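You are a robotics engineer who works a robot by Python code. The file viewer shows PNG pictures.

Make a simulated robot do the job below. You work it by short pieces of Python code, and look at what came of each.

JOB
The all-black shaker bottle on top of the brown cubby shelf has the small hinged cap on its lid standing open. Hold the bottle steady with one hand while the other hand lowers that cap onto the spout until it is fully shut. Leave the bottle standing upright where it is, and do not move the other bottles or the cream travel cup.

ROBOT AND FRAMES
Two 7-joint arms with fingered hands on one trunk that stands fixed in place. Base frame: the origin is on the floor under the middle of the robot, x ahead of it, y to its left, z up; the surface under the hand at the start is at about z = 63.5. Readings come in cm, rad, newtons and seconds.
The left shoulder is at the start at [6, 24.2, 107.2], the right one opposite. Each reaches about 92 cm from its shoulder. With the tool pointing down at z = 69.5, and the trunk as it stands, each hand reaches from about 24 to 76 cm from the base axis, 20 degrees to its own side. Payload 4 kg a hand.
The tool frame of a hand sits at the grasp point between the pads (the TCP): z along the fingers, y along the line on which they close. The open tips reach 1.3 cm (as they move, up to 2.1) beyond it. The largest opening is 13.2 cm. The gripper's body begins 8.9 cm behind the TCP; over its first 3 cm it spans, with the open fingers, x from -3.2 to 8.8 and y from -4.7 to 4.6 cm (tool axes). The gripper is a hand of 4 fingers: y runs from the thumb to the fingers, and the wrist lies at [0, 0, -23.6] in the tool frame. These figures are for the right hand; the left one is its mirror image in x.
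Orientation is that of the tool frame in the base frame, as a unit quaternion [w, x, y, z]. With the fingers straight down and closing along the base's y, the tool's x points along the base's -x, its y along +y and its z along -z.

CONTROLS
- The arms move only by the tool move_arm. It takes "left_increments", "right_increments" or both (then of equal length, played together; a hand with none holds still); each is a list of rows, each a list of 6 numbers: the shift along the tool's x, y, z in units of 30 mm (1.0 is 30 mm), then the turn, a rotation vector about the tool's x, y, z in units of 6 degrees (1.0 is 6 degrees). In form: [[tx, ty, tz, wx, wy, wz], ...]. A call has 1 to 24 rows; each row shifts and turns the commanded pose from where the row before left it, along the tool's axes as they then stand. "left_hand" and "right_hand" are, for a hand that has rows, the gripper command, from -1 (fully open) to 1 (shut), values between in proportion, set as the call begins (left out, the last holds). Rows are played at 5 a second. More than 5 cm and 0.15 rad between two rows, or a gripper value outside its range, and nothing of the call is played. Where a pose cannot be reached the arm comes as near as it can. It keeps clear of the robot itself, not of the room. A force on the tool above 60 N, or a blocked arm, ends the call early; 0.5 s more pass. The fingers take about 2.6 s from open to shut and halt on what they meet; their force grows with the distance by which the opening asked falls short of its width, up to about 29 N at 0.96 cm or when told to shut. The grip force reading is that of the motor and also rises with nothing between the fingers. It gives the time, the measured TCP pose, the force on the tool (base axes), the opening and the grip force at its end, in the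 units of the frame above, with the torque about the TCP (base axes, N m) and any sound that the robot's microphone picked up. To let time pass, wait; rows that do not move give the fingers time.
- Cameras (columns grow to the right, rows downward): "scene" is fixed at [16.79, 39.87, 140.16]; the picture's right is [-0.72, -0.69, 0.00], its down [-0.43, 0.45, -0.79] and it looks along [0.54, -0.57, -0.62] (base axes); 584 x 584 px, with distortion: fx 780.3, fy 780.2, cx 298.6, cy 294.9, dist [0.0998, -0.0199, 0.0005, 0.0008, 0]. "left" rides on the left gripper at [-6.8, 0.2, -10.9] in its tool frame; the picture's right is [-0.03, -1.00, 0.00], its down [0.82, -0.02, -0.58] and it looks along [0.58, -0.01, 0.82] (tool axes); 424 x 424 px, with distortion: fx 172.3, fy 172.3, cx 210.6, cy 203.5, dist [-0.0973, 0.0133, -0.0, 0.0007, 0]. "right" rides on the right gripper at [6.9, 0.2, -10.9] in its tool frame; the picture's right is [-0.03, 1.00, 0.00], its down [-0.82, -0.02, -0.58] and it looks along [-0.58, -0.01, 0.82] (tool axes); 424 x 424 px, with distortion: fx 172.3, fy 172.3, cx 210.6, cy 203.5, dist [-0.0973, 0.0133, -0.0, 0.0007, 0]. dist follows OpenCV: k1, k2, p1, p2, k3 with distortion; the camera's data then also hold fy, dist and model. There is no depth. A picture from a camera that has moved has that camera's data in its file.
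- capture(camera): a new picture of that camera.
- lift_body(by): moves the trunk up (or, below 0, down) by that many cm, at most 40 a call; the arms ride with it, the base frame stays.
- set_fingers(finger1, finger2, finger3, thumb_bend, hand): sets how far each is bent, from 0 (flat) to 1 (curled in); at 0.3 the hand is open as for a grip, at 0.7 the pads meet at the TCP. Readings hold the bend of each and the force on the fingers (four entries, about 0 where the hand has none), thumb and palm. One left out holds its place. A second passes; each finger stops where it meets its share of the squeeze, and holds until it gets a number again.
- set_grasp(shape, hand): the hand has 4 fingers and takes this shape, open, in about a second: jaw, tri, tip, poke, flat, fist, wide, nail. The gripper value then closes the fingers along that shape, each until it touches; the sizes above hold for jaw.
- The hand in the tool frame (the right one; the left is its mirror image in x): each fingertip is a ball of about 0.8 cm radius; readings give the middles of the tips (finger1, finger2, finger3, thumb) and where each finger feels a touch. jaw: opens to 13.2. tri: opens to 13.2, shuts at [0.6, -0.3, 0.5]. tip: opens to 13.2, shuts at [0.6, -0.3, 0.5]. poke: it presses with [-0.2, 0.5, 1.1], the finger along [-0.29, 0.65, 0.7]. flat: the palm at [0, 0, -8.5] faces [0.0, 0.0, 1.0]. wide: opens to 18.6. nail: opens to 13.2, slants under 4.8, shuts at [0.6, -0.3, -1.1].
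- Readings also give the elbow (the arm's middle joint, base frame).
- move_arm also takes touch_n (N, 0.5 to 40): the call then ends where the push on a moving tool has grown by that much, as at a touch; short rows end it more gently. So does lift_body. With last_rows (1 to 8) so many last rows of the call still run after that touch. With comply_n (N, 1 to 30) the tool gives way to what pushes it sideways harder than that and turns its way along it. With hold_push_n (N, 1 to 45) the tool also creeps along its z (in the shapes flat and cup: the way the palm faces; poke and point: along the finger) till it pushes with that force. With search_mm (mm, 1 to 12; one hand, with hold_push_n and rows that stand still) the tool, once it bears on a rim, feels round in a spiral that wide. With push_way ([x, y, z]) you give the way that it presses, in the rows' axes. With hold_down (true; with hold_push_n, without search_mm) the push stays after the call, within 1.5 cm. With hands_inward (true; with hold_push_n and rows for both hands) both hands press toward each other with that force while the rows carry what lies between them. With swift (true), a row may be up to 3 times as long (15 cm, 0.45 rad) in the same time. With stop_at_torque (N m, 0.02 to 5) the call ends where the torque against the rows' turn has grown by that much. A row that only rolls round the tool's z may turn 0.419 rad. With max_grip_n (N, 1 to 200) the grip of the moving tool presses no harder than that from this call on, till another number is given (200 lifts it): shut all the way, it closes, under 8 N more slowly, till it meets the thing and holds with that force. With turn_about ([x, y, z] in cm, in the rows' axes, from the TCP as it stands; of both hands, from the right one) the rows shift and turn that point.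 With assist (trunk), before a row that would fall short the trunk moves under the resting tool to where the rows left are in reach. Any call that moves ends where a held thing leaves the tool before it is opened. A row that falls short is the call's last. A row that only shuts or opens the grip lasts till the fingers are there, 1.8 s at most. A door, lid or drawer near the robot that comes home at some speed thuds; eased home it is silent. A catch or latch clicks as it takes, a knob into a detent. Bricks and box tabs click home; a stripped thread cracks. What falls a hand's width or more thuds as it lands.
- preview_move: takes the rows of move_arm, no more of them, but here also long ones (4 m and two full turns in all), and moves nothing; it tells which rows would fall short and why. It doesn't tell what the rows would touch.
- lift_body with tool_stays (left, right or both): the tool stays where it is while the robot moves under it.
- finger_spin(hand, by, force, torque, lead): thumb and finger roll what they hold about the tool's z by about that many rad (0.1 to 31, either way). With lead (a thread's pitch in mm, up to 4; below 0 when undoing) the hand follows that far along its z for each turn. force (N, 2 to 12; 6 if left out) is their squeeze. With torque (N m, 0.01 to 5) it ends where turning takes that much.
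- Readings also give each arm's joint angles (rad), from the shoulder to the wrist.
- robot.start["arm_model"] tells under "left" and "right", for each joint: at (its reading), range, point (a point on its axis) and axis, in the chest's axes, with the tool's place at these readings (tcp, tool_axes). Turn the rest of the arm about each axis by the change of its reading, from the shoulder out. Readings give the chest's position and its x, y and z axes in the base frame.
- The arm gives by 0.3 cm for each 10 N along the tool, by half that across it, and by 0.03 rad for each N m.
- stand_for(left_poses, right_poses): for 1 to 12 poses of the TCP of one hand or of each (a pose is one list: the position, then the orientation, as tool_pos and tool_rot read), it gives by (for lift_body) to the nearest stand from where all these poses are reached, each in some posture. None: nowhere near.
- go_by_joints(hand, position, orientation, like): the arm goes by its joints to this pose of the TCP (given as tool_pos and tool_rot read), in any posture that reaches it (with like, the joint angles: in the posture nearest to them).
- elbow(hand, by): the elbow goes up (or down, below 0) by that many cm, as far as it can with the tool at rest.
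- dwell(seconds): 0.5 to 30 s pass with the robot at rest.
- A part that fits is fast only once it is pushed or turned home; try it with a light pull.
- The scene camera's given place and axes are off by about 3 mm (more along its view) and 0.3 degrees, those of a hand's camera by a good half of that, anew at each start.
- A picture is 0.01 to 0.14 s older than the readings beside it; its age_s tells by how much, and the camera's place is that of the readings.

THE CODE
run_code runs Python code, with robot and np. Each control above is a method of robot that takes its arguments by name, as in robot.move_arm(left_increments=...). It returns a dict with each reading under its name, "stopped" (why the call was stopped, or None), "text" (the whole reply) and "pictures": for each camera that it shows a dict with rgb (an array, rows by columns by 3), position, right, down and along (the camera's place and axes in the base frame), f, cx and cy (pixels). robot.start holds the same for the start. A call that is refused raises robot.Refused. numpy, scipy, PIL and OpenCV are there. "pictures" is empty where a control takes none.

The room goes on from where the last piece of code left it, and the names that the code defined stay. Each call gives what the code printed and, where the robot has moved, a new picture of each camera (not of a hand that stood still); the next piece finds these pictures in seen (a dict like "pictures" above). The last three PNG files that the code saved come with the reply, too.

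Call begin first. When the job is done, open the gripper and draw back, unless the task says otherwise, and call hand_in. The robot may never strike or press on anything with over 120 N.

Request:
begin()

```text
The code runs in /workdir/runs/start0.
t: 0.0
left_tool_pos: [49.36, 22.78, 106.05]
left_tool_rot: [-0.001, -0.001, 1.0, 0.0]
left_force: [1.0, -0.3, 0.7]
left_moment: [0.0, 0.04, -0.02]
left_opening: 13.19
left_grip_force: 0.0
left_shape: jaw
left_bend: [0.3, 0.3, 0.3, 0.3]
left_finger forces: [0.0, 0.1, 0.0, 0.0, 0.1, 0.0]
left_fingertips: [[-1.79, 7.43, 0.47], [1.79, 7.47, 0.52], [1.77, -7.39, 0.4], [-1.76, -7.38, 0.56]]
left_joint angles: [1.988, 0.768, -1.267, 1.726, -1.283, 2.011, -0.518]
left_elbow: [32.34, 46.6, 115.05]
right_tool_pos: [50.13, -21.1, 108.13]
right_tool_rot: [-0.001, -0.001, 1.0, -0.001]
right_force: [0.4, 0.5, -0.1]
right_moment: [0.0, 0.03, 0.0]
right_opening: 13.2
right_grip_force: 0.1
right_shape: jaw
right_bend: [0.3, 0.3, 0.3, 0.3]
right_finger forces: [0.0, 0.1, 0.0, 0.0, 0.0, 0.0]
right_fingertips: [[1.78, 7.42, 0.4], [-1.79, 7.42, 0.51], [-1.8, -7.41, 0.49], [1.76, -7.38, 0.52]]
right_joint angles: [2.053, 0.705, -1.309, 1.653, 1.887, -2.011, -0.518]
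right_elbow: [32.91, -45.0, 117.43]
trunk travel left (down, up): [-30.0, 45.5]
chest position: [4.15, -0.01, 107.43]
chest axes: [[0.9879, -0.0002, -0.1548], [0.0002, 1.0, 0.0], [0.1548, 0.0, 0.9879]]
at 0 s; pictures: scene, right, left
```

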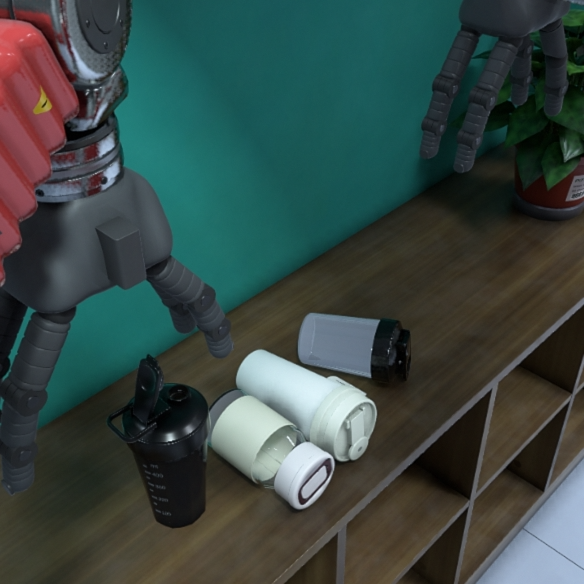

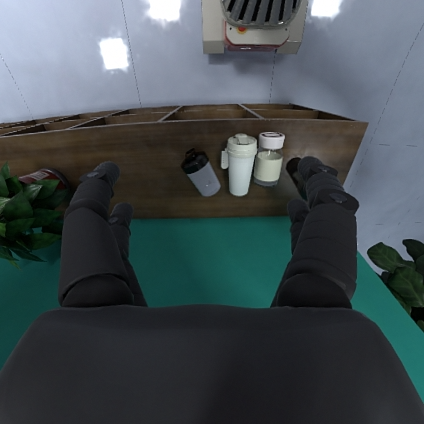

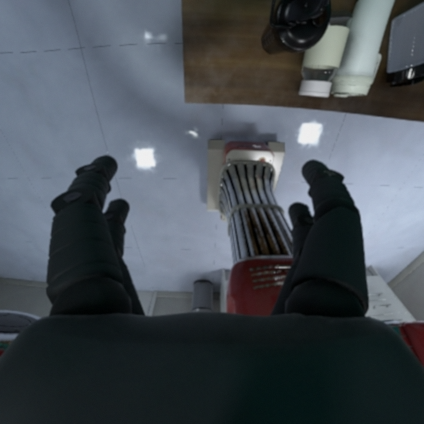

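```python
import numpy as np, cv2
from PIL import Image
from scipy.spatial.transform import Rotation as Rot
print(robot.start.keys())
P=robot.start['pictures']
for k,v in P.items():
    print(k,{a:(b if a!='rgb' else b.shape) for a,b in v.items()})
print(robot.start['arm_model'])
def crop(p,box,name,s=4,gamma=1.0):
    a=p['rgb'] if isinstance(p,dict) else p
    a=(255*(a/255.)**gamma).astype(np.uint8)
    im=Image.fromarray(a).crop(box)
    im=im.resize((int(im.width*s),int(im.height*s)),Image.BICUBIC); im.save(name)
crop(P['scene'],(80,330,260,550),'a.png',5,0.6)
crop(P['left'],(230,0,424,130),'b.png',5,0.6)
crop(P['right'],(160,100,380,230),'c.png',5,0.6)
```

```text
dict_keys(['stopped', 'text', 't', 'left_tool_pos', 'left_tool_rot', 'left_force', 'left_moment', 'left_opening', 'left_grip_force', 'left_shape', 'left_bend', 'left_finger forces', 'left_fingertips', 'left_joint angles', 'left_elbow', 'right_tool_pos', 'right_tool_rot', 'right_force', 'right_moment', 'right_opening', 'right_grip_force', 'right_shape', 'right_bend', 'right_finger forces', 'right_fingertips', 'right_joint angles', 'right_elbow', 'trunk travel left (down, up)', 'chest position', 'chest axes', 'pictures', 'arm_model'])
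scene {'position': array([ 16.79,  39.87, 140.16]), 'right': array([-0.7245, -0.6892,  0.    ]), 'down': array([-0.4255,  0.4474, -0.7866]), 'along': array([ 0.5422, -0.5699, -0.6174]), 'f': 780.3, 'cx': 298.6, 'cy': 294.9, 'fy': 780.2, 'dist': array([ 0.0998, -0.0199,  0.0005,  0.0008,  0.    ]), 'model': 'radial', 'age_s': 0.117, 'rgb': (584, 584, 3)}
right {'position': array([ 43.29, -20.89, 118.99]), 'right': array([ 0.0252,  0.9997, -0.0013]), 'down': array([ 0.8167, -0.0198,  0.5767]), 'along': array([ 0.5765, -0.0156, -0.8169]), 'f': 172.3, 'cx': 210.6, 'cy': 203.5, 'fy': 172.3, 'dist': array([-0.0973,  0.0133, -0.    ,  0.0007,  0.    ]), 'model': 'radial', 'age_s': 0.023, 'rgb': (424, 424, 3)}
left {'position': array([ 56.32,  23.02, 117.1 ]), 'right': array([ 0.024 , -0.9997, -0.0012]), 'down': array([-0.8158, -0.0203,  0.578 ]), 'along': array([-0.5779, -0.0129, -0.816 ]), 'f': 172.3, 'cx': 210.6, 'cy': 203.5, 'fy': 172.3, 'dist': array([-0.0973,  0.0133, -0.    ,  0.0007,  0.    ]), 'model': 'radial', 'age_s': 0.043, 'rgb': (424, 424, 3)}
{'left': {'at': [1.9881, 0.76794, -1.26763, 1.72683, -1.28352, 2.01079, -0.51766], 'range': [[-1.15192, 2.96706], [-0.40143, 2.56563], [-2.56563, 2.56563], [0.03491, 2.51327], [-2.86234, 2.86234], [-2.00713, 2.00713], [-3.00197, 3.00197]], 'point': [[1.87, 17.04, 0.14], [1.87, 24.24, 0.14], [8.84, 31.61, 3.24], [26.6, 46.69, 12.14], [32.77, 40.26, 18.41], [41.12, 22.81, 29.29], [41.98, 22.81, 23.86]], 'axis': [[0.0, -1.0, 0.0], [-0.4063, 0.0, 0.9137], [-0.6572, -0.6947, -0.2923], [0.5773, -0.2147, -0.7878], [-0.3765, 0.7861, -0.4901], [0.8584, 0.495, 0.1345], [-0.1548, 0.0, 0.9879]], 'slides': [False, False, False, False, False, False, False], 'tcp': [44.78, 22.81, 5.94], 'tool_axes': [[-0.9879, -0.0001, -0.1548], [-0.0001,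 1.0, -0.0001], [0.1548, 0.0, -0.9879]]}, 'right': {'at': [2.05286, 0.70476, -1.3083, 1.65213, 1.886, -2.01079, -0.51906], 'range': [[-1.15192, 2.96706], [-0.40143, 2.56563], [-2.56563, 2.56563], [0.03491, 2.51327], [-2.86234, 2.86234], [-2.00713, 2.00713], [-3.00197, 3.00197]], 'point': [[1.87, -17.04, 0.14], [1.87, -24.24, 0.14], [9.02, -31.11, 3.89], [27.05, -44.88, 14.25], [33.18, -38.48, 20.59], [41.55, -21.04, 31.47], [42.4, -21.04, 26.04]], 'axis': [[0.0, -1.0, 0.0], [0.4646, 0.0, -0.8855], [0.6745, -0.6479, 0.3539], [-0.5976, -0.1977, 0.7771], [0.3773, 0.7858, 0.4901], [0.8579, -0.4959, 0.1346], [0.1548, -0.0003, -0.9879]], 'slides': [False, False, False, False, False, False, False], 'tcp': [45.21, -21.05, 8.12], 'tool_axes': [[-0.9879, -0.0002, -0.1548], [-0.0002, 1.0, -0.0003], [0.1548, -0.0003, -0.9879]]}}
at 0 s; pictures: a.png, b.png, c.png
```

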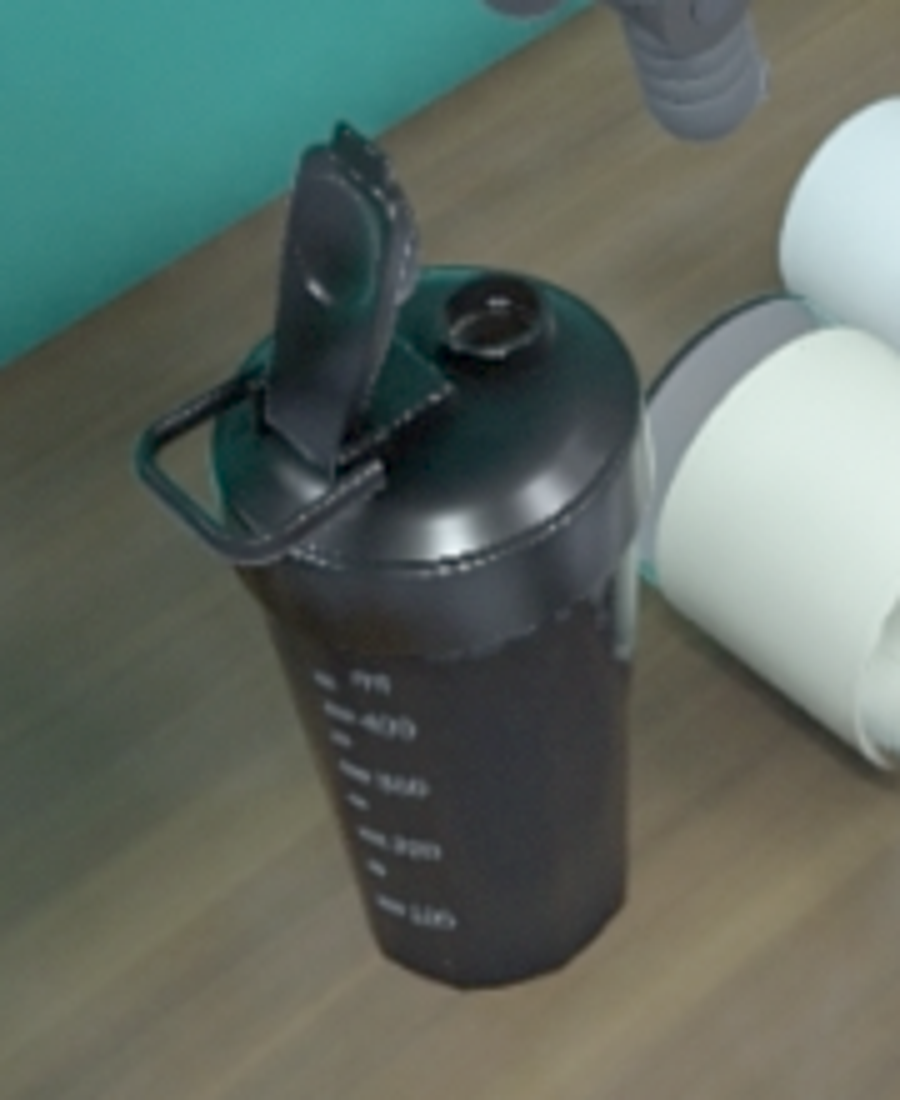

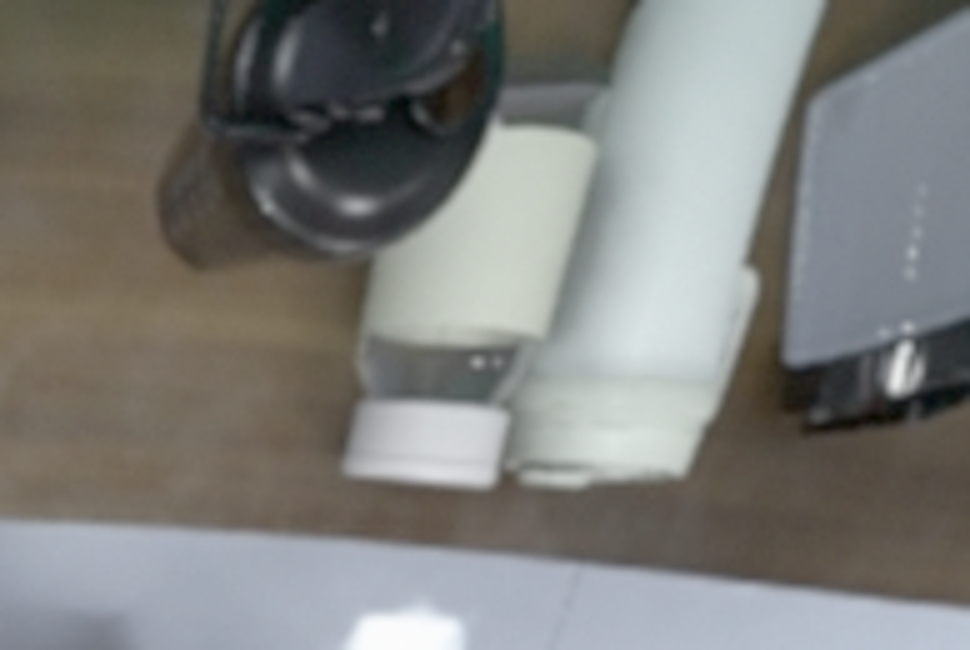

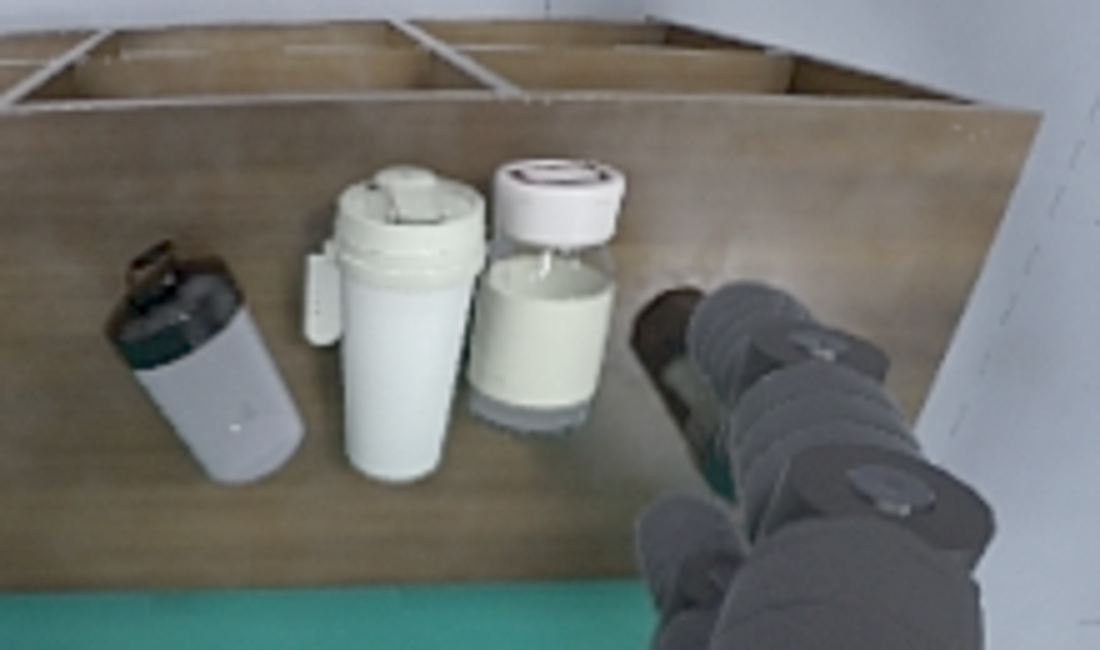

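```python
def K(p): return np.array([[p['f'],0,p['cx']],[0,p['fy'],p['cy']],[0,0,1.]])
def CR(p): return np.array([p['right'],p['down'],p['along']]).T
def ray(p,u,v):
    n=cv2.undistortPointsIter(np.array([[[u,v]]],float),K(p),np.array(p['dist'],float),None,None,(3,100,1e-9))[0,0]
    d=CR(p)@np.array([n[0],n[1],1.]); return np.array(p['position']),d/np.linalg.norm(d)
def onz(p,u,v,z):
    o,d=ray(p,u,v); return o+d*(z-o[2])/d[2]
def proj(p,X):
    X=np.atleast_2d(np.array(X,float)); c=(X-p['position'])@CR(p)
    return cv2.projectPoints(c,np.zeros(3),np.zeros(3),K(p),np.array(p['dist'],float))[0][:,0]
def tri(*obs):
    A=np.zeros((3,3));b=np.zeros(3);rs=[]
    for p,u,v in obs:
        o,d=ray(p,u,v);M=np.eye(3)-np.outer(d,d);A+=M;b+=M@o;rs.append((o,M))
    X=np.linalg.solve(A,b); return X.round(2),[round(float(np.linalg.norm(M@(X-o))),2) for o,M in rs]
np.set_printoptions(precision=2,suppress=True)
S0,L0,R0=P['scene'],P['left'],P['right']
print('spout',tri((S0,80+497/5,330+315/5),(L0,230+450/5,95/5)))
print('base front',onz(S0,80+500/5,330+985/5,63.5),onz(S0,80+380/5,330+945/5,63.5),onz(S0,80+625/5,330+900/5,63.5))
print('corner',tri((L0,185,101),(R0,368,122)))
for u,v in [(185,101),(185,0),(424,122)]: print(onz(L0,u,v,63.5))
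for u,v in [(368,122),(200,218),(290,216),(0,136)]: print(onz(R0,u,v,63.5))
for u,v in [(270,584),(584,306),(40,430),(300,268),(480,157)]: print('s',onz(S0,u,v,63.5))
print('glass bottle', onz(S0,225,410,67),onz(S0,315,482,67), onz(R0,266,183,67),onz(R0,272,135,67))
```

```text
spout (array([67.61,  5.2 , 79.43]), [0.02, 0.02])
base front [64.29  9.66 63.5 ] [67.15 10.86 63.5 ] [63.96  6.19 63.5 ]
corner (array([52.33, 30.37, 62.01]), [0.37, 0.37])
[52.78 30.07 63.5 ]
[74.16 29.31 63.5 ]
[ 52.34 -45.89  63.5 ]
[51.76 29.16 63.5 ]
[ 89.79 -26.59  63.5 ]
[89.76 11.57 63.5 ]
[ 51.53 -95.53  63.5 ]
s [51.77  7.57 63.5 ]
s [ 50.31 -59.23  63.5 ]
s [88.84 12.56 63.5 ]
s [ 88.94 -36.31  63.5 ]
s [ 88.71 -89.18  63.5 ]
glass bottle [71.46 -3.97 67.  ] [55.48 -3.54 67.  ] [71.81 -2.61 67.  ] [55.72 -3.19 67.  ]
at 0 s; pictures: none, as the robot has not moved
```

```python
st=dict(robot.start)
def q2R(q): return Rot.from_quat([q[1],q[2],q[3],q[0]]).as_matrix()
def R2q(R):
    q=Rot.from_matrix(R).as_quat(); return [float(q[3]),float(q[0]),float(q[1]),float(q[2])]
def pose(h): return np.array(st[h+'_tool_pos'],float),q2R(st[h+'_tool_rot'])
def upd(r):
    for k,v in r.items():
        if k not in('pictures',): st[k]=v
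    return r
def rows_between(p0,R0_,p1,R1,step=2.5,ang=6.,n=None):
    rv=Rot.from_matrix(R0_.T@R1).as_rotvec()
    if n is None: n=max(1,int(np.ceil(np.linalg.norm(p1-p0)/step)),int(np.ceil(np.degrees(np.linalg.norm(rv))/ang)))
    rows=[];R=R0_.copy()
    for i in range(n):
        d=R.T@(p1-p0)/n
        rows.append([float(x) for x in list(d/3)+list(np.degrees(rv/n)/6)])
        R=R@Rot.from_rotvec(rv/n).as_matrix()
    return rows
def show(h):
    print(h,'pos',st[h+'_tool_pos'],'z',pose(h)[1][:,2],'F',st[h+'_force'],'M',st[h+'_moment'],'open',st[h+'_opening'],'grip',st[h+'_grip_force'],'ff',st[h+'_finger forces'],'elbow',st[h+'_elbow'],'q',st[h+'_joint angles'],'stopped',st['stopped'])
def goto(h,p1,R1=None,step=2.5,ang=6.,prev=False,**kw):
    p0,Ra=pose(h)
    if R1 is None:R1=Ra
    rows=rows_between(p0,Ra,np.array(p1,float),R1,step,ang)
    if prev:
        r=robot.preview_move(**{h+'_increments':rows[:24]});print(len(rows),r['text']);return r
    for i in range(0,len(rows),24):
        r=upd(robot.move_arm(**{h+'_increments':rows[i:i+24]},**kw))
        if r['stopped']:break
    show(h);return r
def Rside(az,pitch,h='left'):
    a,b=np.radians([az,pitch])
    z=np.array([np.cos(a)*np.cos(b),np.sin(a)*np.cos(b),-np.sin(b)])
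    y=np.array([-np.sin(a),np.cos(a),0.])
    return np.array([np.cross(y,z),y,z]).T
print(Rside(0,90),Rside(-60,15))
B=np.array([67.5,7.5,72.])
for az in(-30,-45,-60,-75,-90):
  for pit in (10,20):
    R=Rside(az,pit)
    r=robot.stand_for(left_poses=[list(B)+R2q(R),list(B-15*R[:,2])+R2q(R)])
    print(az,pit,r['text'])
```

```text
[[-1. -0.  0.]
 [ 0.  1.  0.]
 [-0.  0. -1.]] [[-0.13  0.87  0.48]
 [ 0.22  0.5  -0.84]
 [-0.97  0.   -0.26]]
-30 10 by: 0.0
-30 20 by: 0.0
-45 10 by: 0.0
-45 20 by: 0.0
-60 10 by: -10.0
-60 20 by: -10.0
-75 10 by: -20.0
-75 20 by: -20.0
-90 10 by: -30.0
-90 20 by: -30.0
at 0 s; pictures: scene
```

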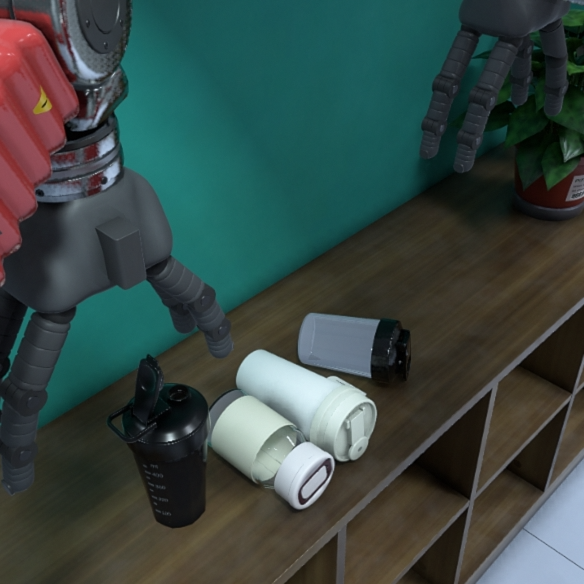

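```python
r=upd(robot.lift_body(by=-10)); print(r['text'])
RL=Rside(-50,15)
pv=B-17*RL[:,2]+np.array([0,0,8]);print(pv)
goto('left',pv,RL,prev=True);
```

```text
t: 1.7
left_tool_pos: [49.24, 22.82, 96.16]
left_tool_rot: [-0.001, -0.001, 1.0, 0.0]
left_force: [0.0, -0.1, -0.3]
left_moment: [-0.01, 0.01, 0.0]
left_opening: 13.19
left_grip_force: 0.1
left_shape: jaw
left_bend: [0.3, 0.3, 0.3, 0.3]
left_finger forces: [0.0, 0.0, 0.0, 0.1, 0.1, 0.0]
left_fingertips: [[-1.79, 7.43, 0.47], [1.79, 7.47, 0.52], [1.77, -7.39, 0.4], [-1.76, -7.38, 0.56]]
left_joint angles: [2.131, 0.806, -1.255, 1.82, -1.216, 2.016, -0.443]
left_elbow: [34.34, 47.59, 104.89]
right_tool_pos: [49.88, -21.16, 98.36]
right_tool_rot: [-0.001, -0.001, 1.0, -0.001]
right_force: [-0.2, -0.2, 0.2]
right_moment: [0.0, -0.01, 0.06]
right_opening: 13.2
right_grip_force: 0.1
right_shape: jaw
right_bend: [0.3, 0.3, 0.3, 0.3]
right_finger forces: [0.0, 0.1, 0.1, 0.0, 0.0, 0.0]
right_fingertips: [[1.78, 7.42, 0.4], [-1.79, 7.42, 0.51], [-1.8, -7.41, 0.49], [1.76, -7.38, 0.52]]
right_joint angles: [2.199, 0.745, -1.3, 1.749, 1.953, -2.012, -0.443]
right_elbow: [34.67, -46.27, 106.91]
trunk travel left (down, up): [-20.0, 55.5]
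chest position: [7.11, -0.05, 97.13]
chest axes: [[0.963, -0.0002, -0.2696], [0.0002, 1.0, 0.0], [0.2696, -0.0001, 0.963]]
[56.94 20.08 84.4 ]
15 every row is in reach
left fingertips at the last pose, as now bent (base frame): [[63.3, 24.1, 86.1], [62.7, 24.8, 82.6], [51.3, 15.3, 82.6], [51.9, 14.6, 86.1]]
at 2 s; pictures: scene, right, left
```

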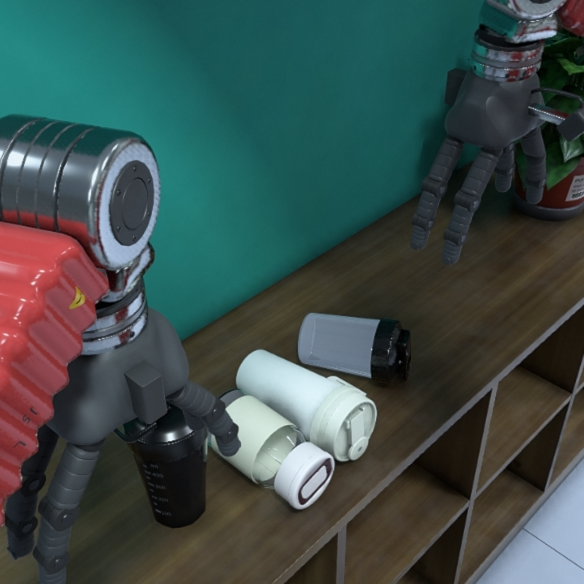

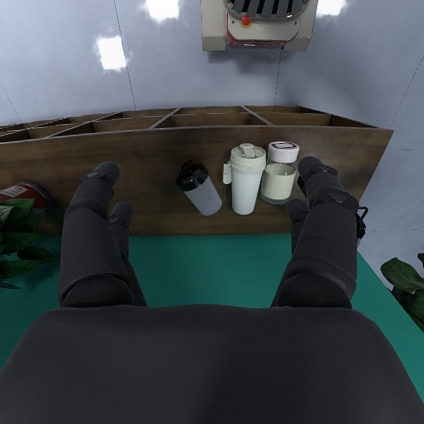

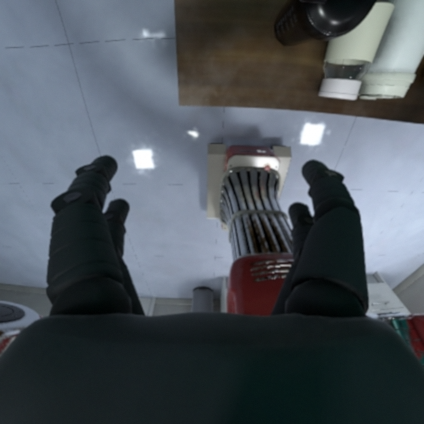

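```python
r=goto('left',pv,RL)
L1=r['pictures']['left'] if 'left' in r['pictures'] else robot.capture(camera='left')['pictures']['left']
print(r['pictures'].keys())
crop(L1,(140,60,300,260),'a.png',5,0.6)
```

```text
left pos [57.21, 19.97, 84.28] z [ 0.62 -0.74 -0.26] F [-0.1, -0.4, 0.4] M [0.02, -0.01, 0.04] open 13.19 grip 0.0 ff [0.0, 0.0, 0.0, 0.1, 0.0, 0.1] elbow [17.59, 58.63, 93.61] q [1.386, 1.398, -1.278, 2.196, -1.306, 0.195, -2.002] stopped None
dict_keys([])
at 5 s; pictures: scene, left, a.png
```

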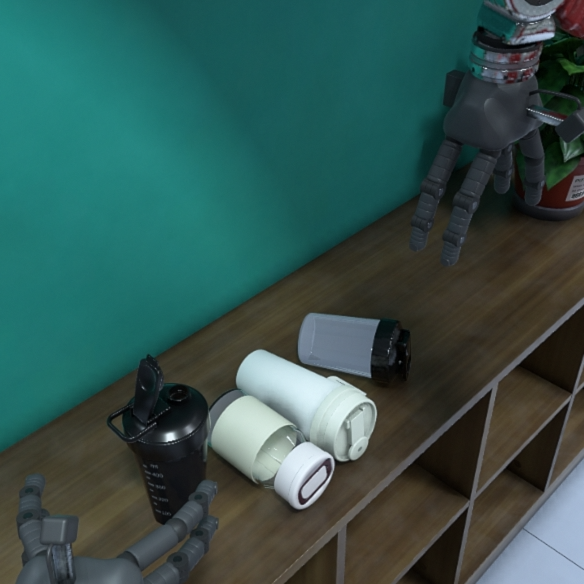

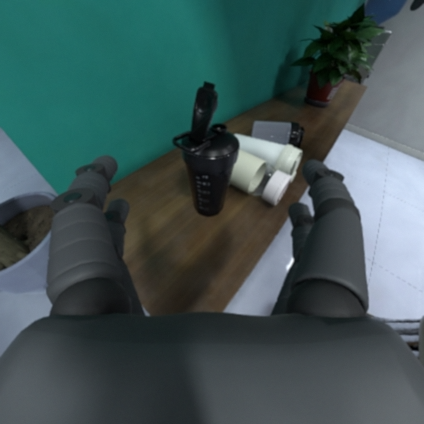

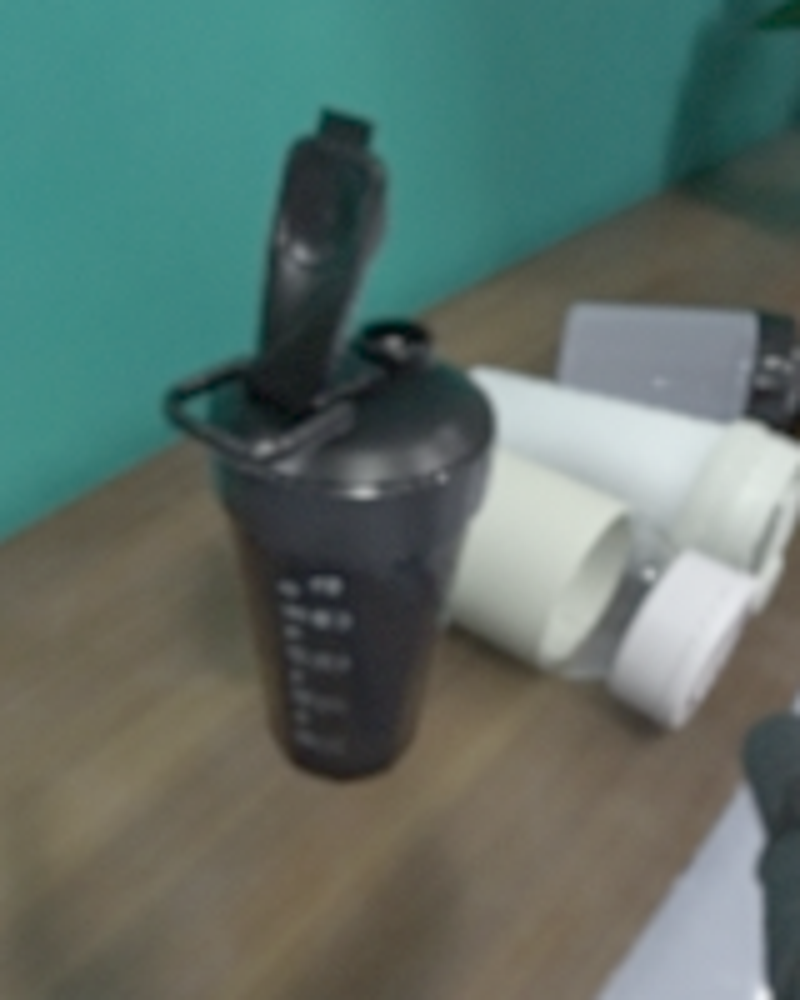

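```python
def l1(u,v): return (L1,140+u/5-0.4,60+v/5-0.4)
def s0(u,v): return (S0,80+u/5-0.5,330+v/5-0.5)
print('spout',tri(s0(497,315),l1(393,340)))
print('tab far',tri(s0(343,122),l1(325,110)),'tab near',tri(s0(385,158),l1(373,120)))
print('hinge near',tri(s0(333,470),l1(305,412)),'far',tri(s0(268,420),l1(255,385)))
print('loop near',tri(s0(245,555),l1(255,455)),'far',tri(s0(145,450),l1(175,405)))
print('ml',tri(s0(370,683),l1(325,585)))
r=upd(robot.set_grasp(shape='poke',hand='right'));print(r['text'])
RV=Rside(0,80)
goto('right',[53,-1,88],RV,prev=True);
```

```text
spout (array([66.94,  6.03, 80.93]), [0.39, 0.39])
tab far (array([67.37,  8.77, 87.87]), [0.35, 0.35]) tab near (array([65.84,  8.86, 87.94]), [0.31, 0.31])
hinge near (array([65.88, 11.19, 81.04]), [0.42, 0.42]) far (array([67.52, 11.49, 81.45]), [0.38, 0.38])
loop near (array([65.08, 13.91, 81.35]), [0.42, 0.42]) far (array([68.43, 13.73, 81.53]), [0.28, 0.28])
ml (array([65.21, 11.36, 75.21]), [0.3, 0.3])
t: 6.9
left_tool_pos: [57.16, 20.0, 84.3]
left_tool_rot: [0.552, 0.335, 0.718, -0.257]
left_force: [0.4, -0.2, 0.0]
left_moment: [0.02, 0.02, 0.0]
left_opening: 13.19
left_grip_force: 0.0
left_shape: jaw
left_bend: [0.3, 0.3, 0.3, 0.3]
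left_finger forces: [0.0, 0.0, 0.1, 0.1, 0.0, 0.0]
left_fingertips: [[-1.79, 7.43, 0.47], [1.79, 7.47, 0.52], [1.77, -7.39, 0.4], [-1.76, -7.38, 0.56]]
left_joint angles: [1.384, 1.4, -1.278, 2.197, -1.309, 0.192, -2.0]
left_elbow: [17.59, 58.63, 93.61]
right_tool_pos: [50.17, -21.16, 98.19]
right_tool_rot: [-0.002, 0.0, 1.0, 0.0]
right_force: [0.0, 0.2, -0.1]
right_moment: [0.05, -0.01, -0.01]
right_opening: 0.0
right_grip_force: 0.1
right_shape: poke
right_bend: [0.81, 0.8, 0.8, 0.3]
right_finger forces: [0.0, 0.0, 0.0, 0.0, 0.1, 0.1]
right_fingertips: [[1.85, 0.93, -3.1], [-1.8, 1.03, -3.08], [-1.77, -1.1, -3.08], [0.12, 0.11, 0.54]]
right_joint angles: [2.19, 0.745, -1.304, 1.747, 1.948, -2.007, -0.447]
right_elbow: [34.67, -46.27, 106.91]
trunk travel left (down, up): [-20.0, 55.5]
chest position: [7.08, -0.02, 97.18]
chest axes: [[0.9634, -0.0001, -0.2681], [0.0001, 1.0, 0.0], [0.2681, 0.0, 0.9634]]
10 every row is in reach
right fingertips at the last pose, as now bent (base frame): [[50.6, 0.1, 90.8], [54.1, 0.2, 91.5], [54.1, -1.8, 91.5], [52.9, -0.7, 87.5]]
at 7 s; pictures: scene, right
```

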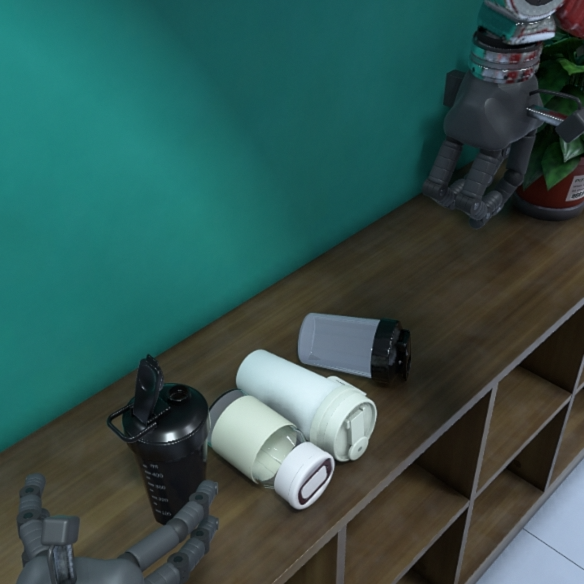

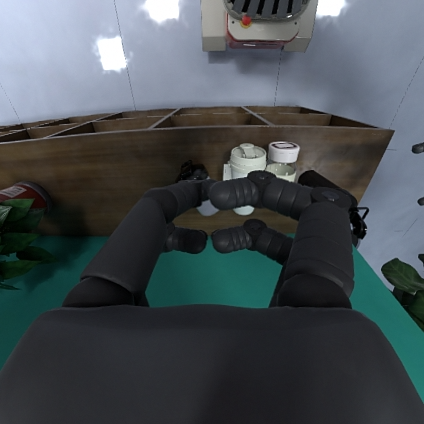

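```python
r=upd(robot.set_grasp(shape='jaw',hand='right'))
RV=Rside(20,45)
r=goto('right',[57,-4,90],RV,prev=True)
```

```text
9 every row is in reach
right fingertips at the last pose, as now bent (base frame): [[53.7, 2.5, 88.4], [56.0, 3.4, 91.0], [60.9, -10.0, 91.0], [58.6, -10.9, 88.5]]
at 8 s; pictures: scene, right
```

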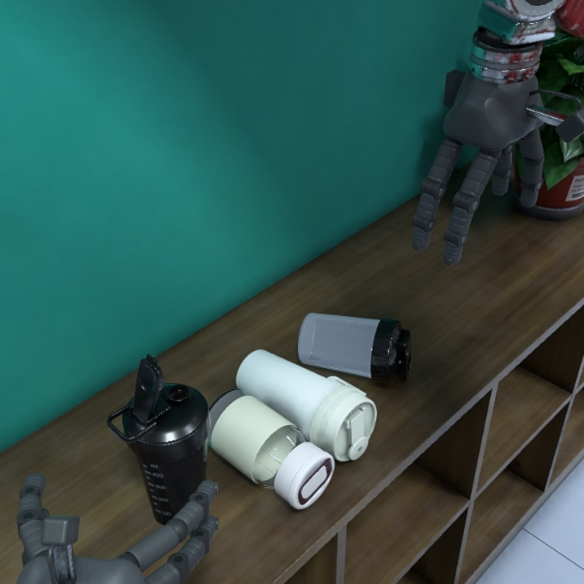

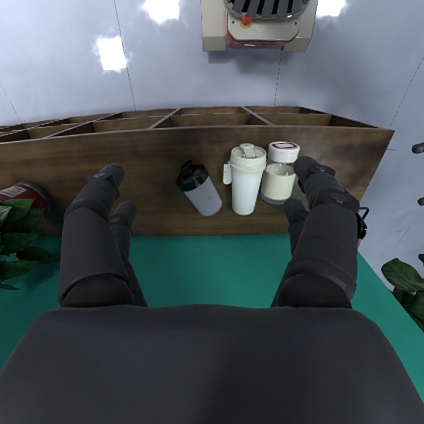

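```python
r=goto('right',[57,-4,90],RV)
R1=robot.capture(camera='right')['pictures']['right']
print(R1['position'],proj(R1,[[67,8,63.5],[67,8,88]]))
```

```text
right pos [56.95, -3.85, 90.18] z [ 0.66  0.24 -0.71] F [0.1, -0.5, -0.1] M [0.0, 0.05, -0.04] open 13.13 grip 0.0 ff [0.0, 0.1, 0.0, 0.0, 0.1, 0.1] elbow [38.59, -42.25, 104.1] q [2.059, 0.614, -1.485, 2.183, 1.094, -1.389, -0.284] stopped None
[45.   -8.01 93.09] [[250.27  73.04]
 [262.1  199.13]]
at 11 s; pictures: scene, right
```

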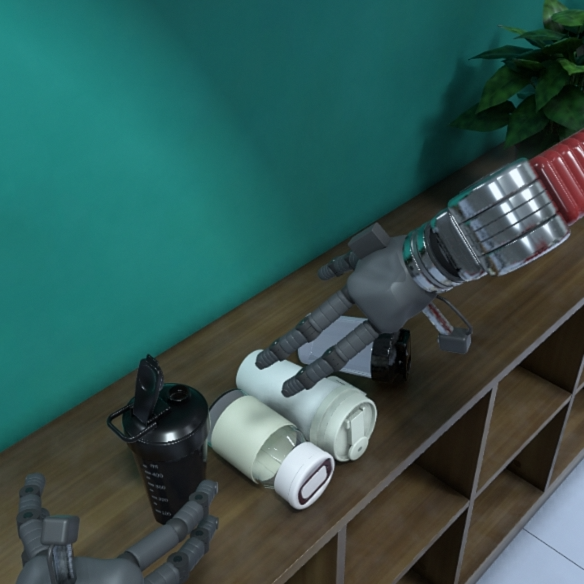

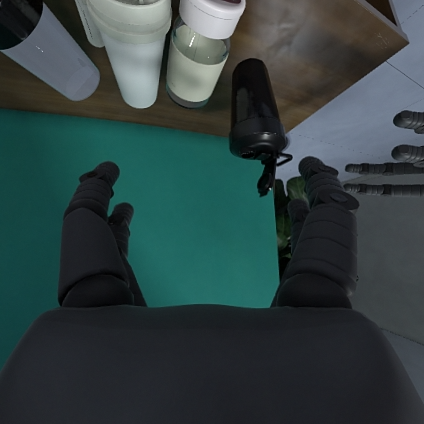

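```python
crop(R1,(200,45,320,215),'a.png',6,0.5)
S1=robot.capture(camera='scene')['pictures']['scene']
crop(S1,(90,340,230,540),'b.png',6,0.5)
```

```text
at 11 s; pictures: a.png, b.png
```

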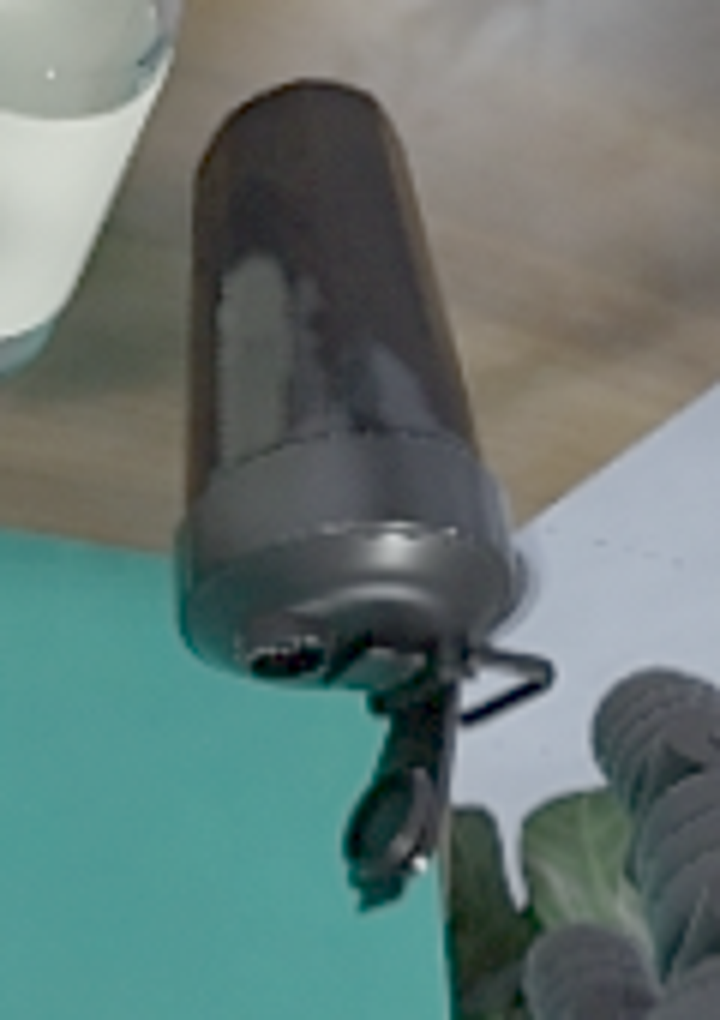

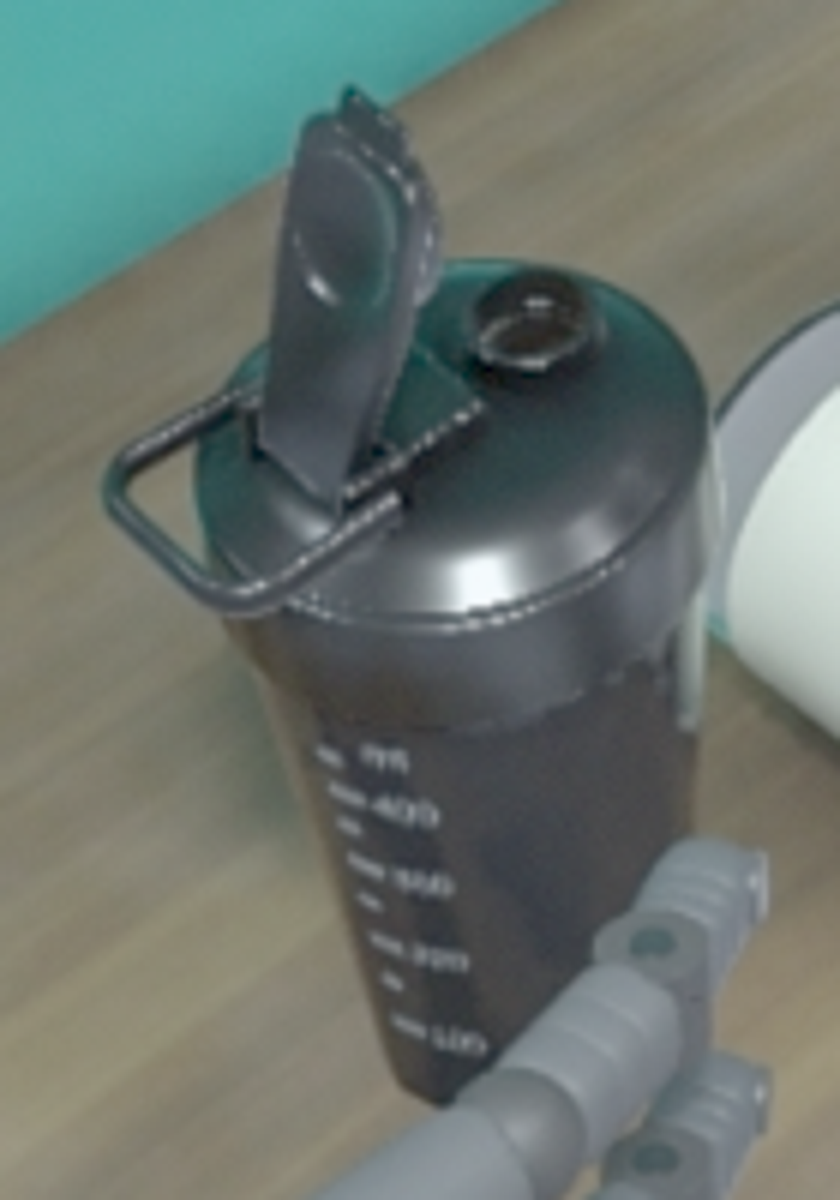

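```python
def r1(u,v): return (R1,200+u/6-0.5,45+v/6-0.5)
def s1(u,v): return (S1,90+u/6-0.5,340+v/6-0.5)
print('spout',tri(s1(535,320),r1(287,660)),tri(l1(393,340),r1(287,660)))
print('tab far',tri(s1(350,87),r1(361,911)),tri(l1(325,110),r1(361,911)))
print('tab near',tri(s1(400,125),r1(400,897)),tri(l1(373,120),r1(400,897)))
print('loop near',tri(s1(232,603),r1(548,672)))
print('hinge near',tri(s1(338,510),r1(455,680)))
print('loop pivot near',tri(s1(395,505),r1(470,652)))
from PIL import ImageDraw
def overlay(p,box,name,curves,s=6,gamma=0.5):
    a=(255*(p['rgb']/255.)**gamma).astype(np.uint8)
    im=Image.fromarray(a).crop(box); im=im.resize((int(im.width*s),int(im.height*s)),Image.BICUBIC)
    d=ImageDraw.Draw(im)
    for c in curves:
        uv=(proj(p,c)+0.5-np.array(box[:2]))*s
        if len(uv)==1: d.ellipse([uv[0,0]-3,uv[0,1]-3,uv[0,0]+3,uv[0,1]+3],fill=(255,255,0))
        else: d.line([tuple(x) for x in uv],fill=(255,0,0),width=1)
    im.save(name)
def circ(c,r,z): t=np.linspace(0,2*np.pi,50); return np.c_[c[0]+r*np.cos(t),c[1]+r*np.sin(t),z+0*t]
C=[66.9,8.2]
cv=[circ(C,3.2,63.5),circ(C,4.4,76.3),circ(C,4.4,78.8)]
overlay(R1,(200,45,320,215),'a.png',cv);overlay(S0,(90,340,230,540),'b.png',cv);overlay(L1,(160,70,260,230),'c.png',cv)
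```

```text
spout (array([66.77,  5.86, 80.8 ]), [0.19, 0.19]) (array([67.3 ,  5.99, 80.89]), [0.16, 0.16])
tab far (array([67.72,  8.21, 87.28]), [0.14, 0.14]) (array([68.14,  8.33, 87.56]), [0.25, 0.25])
tab near (array([66.26,  8.32, 87.29]), [0.05, 0.05]) (array([66.51,  8.38, 87.58]), [0.3, 0.3])
loop near (array([65.39, 13.42, 80.66]), [0.13, 0.13])
hinge near (array([65.99, 10.86, 80.78]), [0.4, 0.4])
loop pivot near (array([65.01, 10.32, 80.77]), [0.09, 0.09])
at 11 s; pictures: a.png, b.png, c.png
```

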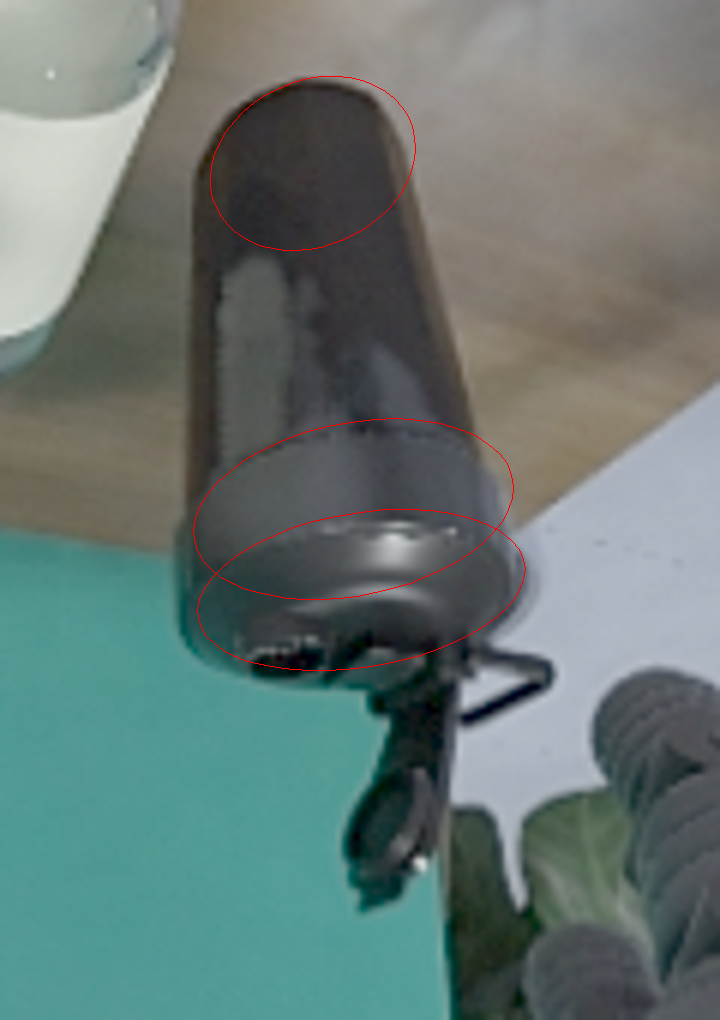

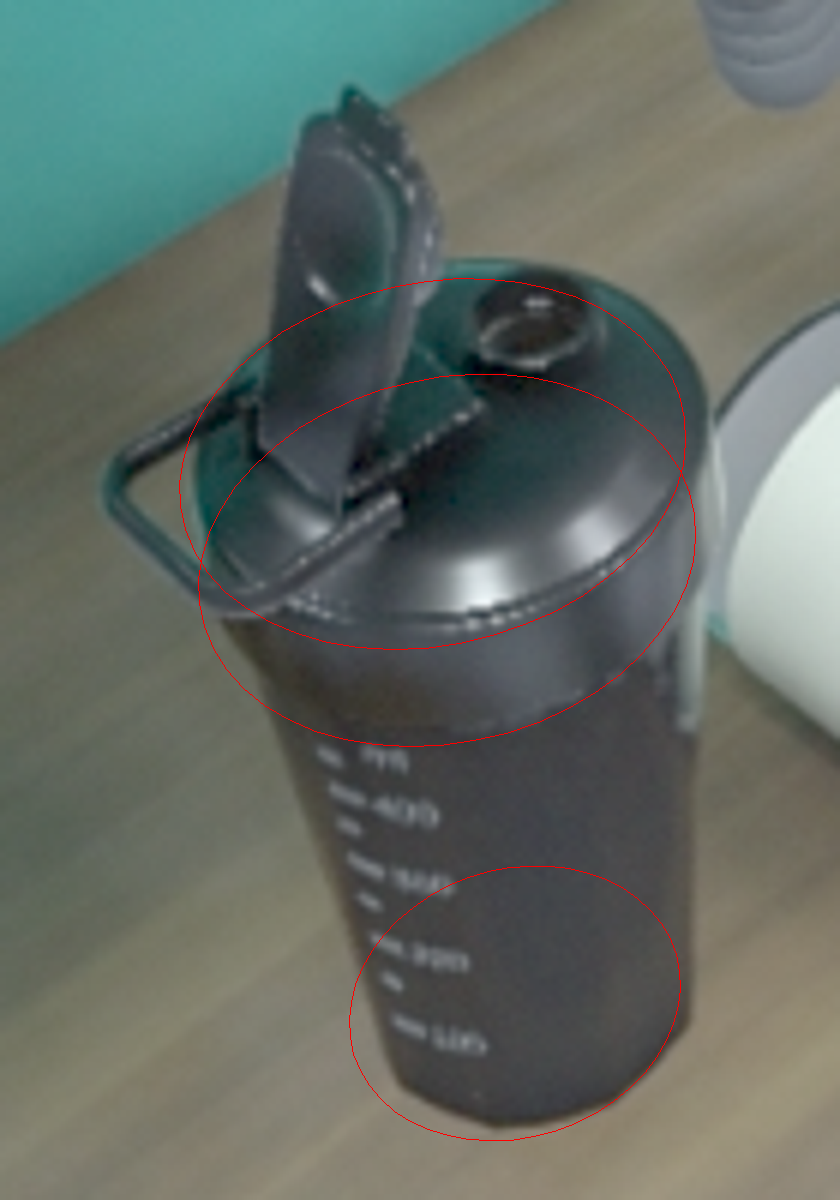

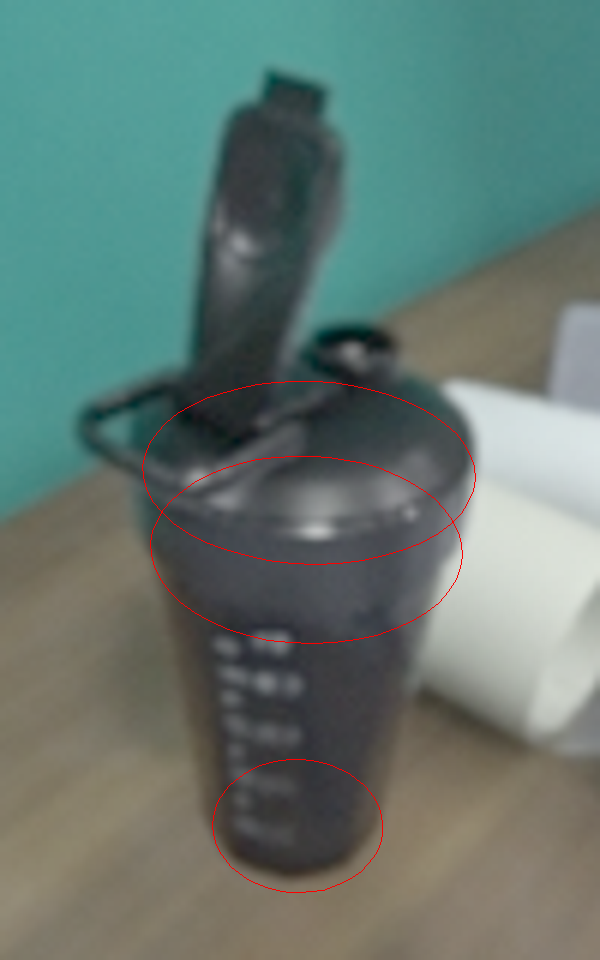

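```python
RL=Rside(-52,10)
G=np.array([67.05,8.05,72.5])
zh=np.array([RL[0,2],RL[1,2],0]);zh/=np.linalg.norm(zh)
pre=G-11*zh+np.array([0,0,0.8])
goto('left',pre,RL,prev=True)
r=goto('left',pre,RL,step=1.5)
goto('left',G,RL,prev=True);
```

```text
5 every row is in reach
left fingertips at the last pose, as now bent (base frame): [[66.4, 20.7, 75.2], [66.0, 21.2, 71.6], [54.3, 12.1, 71.6], [54.7, 11.6, 75.2]]
left pos [59.94, 16.74, 73.55] z [ 0.61 -0.78 -0.17] F [0.9, 0.0, -0.4] M [-0.04, 0.0, 0.01] open 13.19 grip 0.1 ff [0.1, 0.0, 0.0, 0.1, 0.0, 0.0] elbow [19.24, 54.52, 81.88] q [0.771, 1.089, -0.84, 1.963, -0.969, 0.208, -2.691] stopped None
5 every row is in reach
left fingertips at the last pose, as now bent (base frame): [[73.5, 12.0, 74.1], [73.1, 12.5, 70.5], [61.4, 3.4, 70.5], [61.8, 2.9, 74.1]]
at 14 s; pictures: scene, left
```

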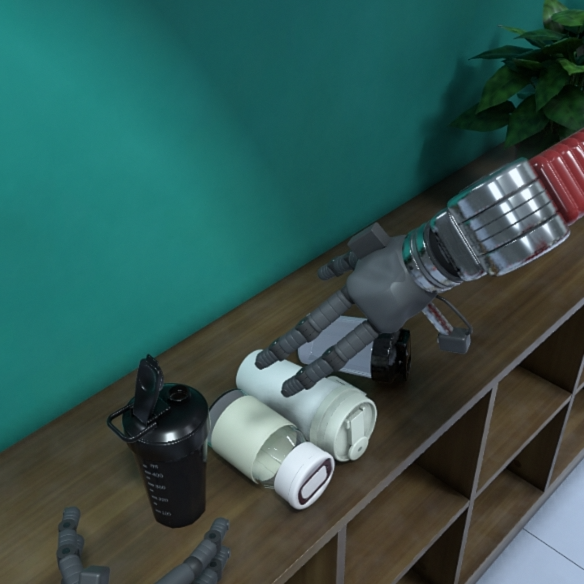

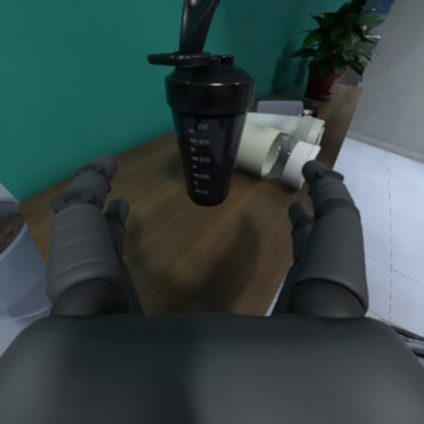

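```python
L2=seen['left']
C=[67.0,8.05]
cv=[circ(C,3.0,63.5),circ(C,4.5,76.6),circ(C,4.5,79.2),circ([67,5.85],1.1,80.8),circ(C,3.8,72.5),[[67,10.3,80.7]]]
overlay(L2,(130,0,290,220),'a.png',cv,s=5)
crop(L2,(130,0,290,120),'b.png',6,0.5)
```

```text
at 14 s; pictures: a.png, b.png
```

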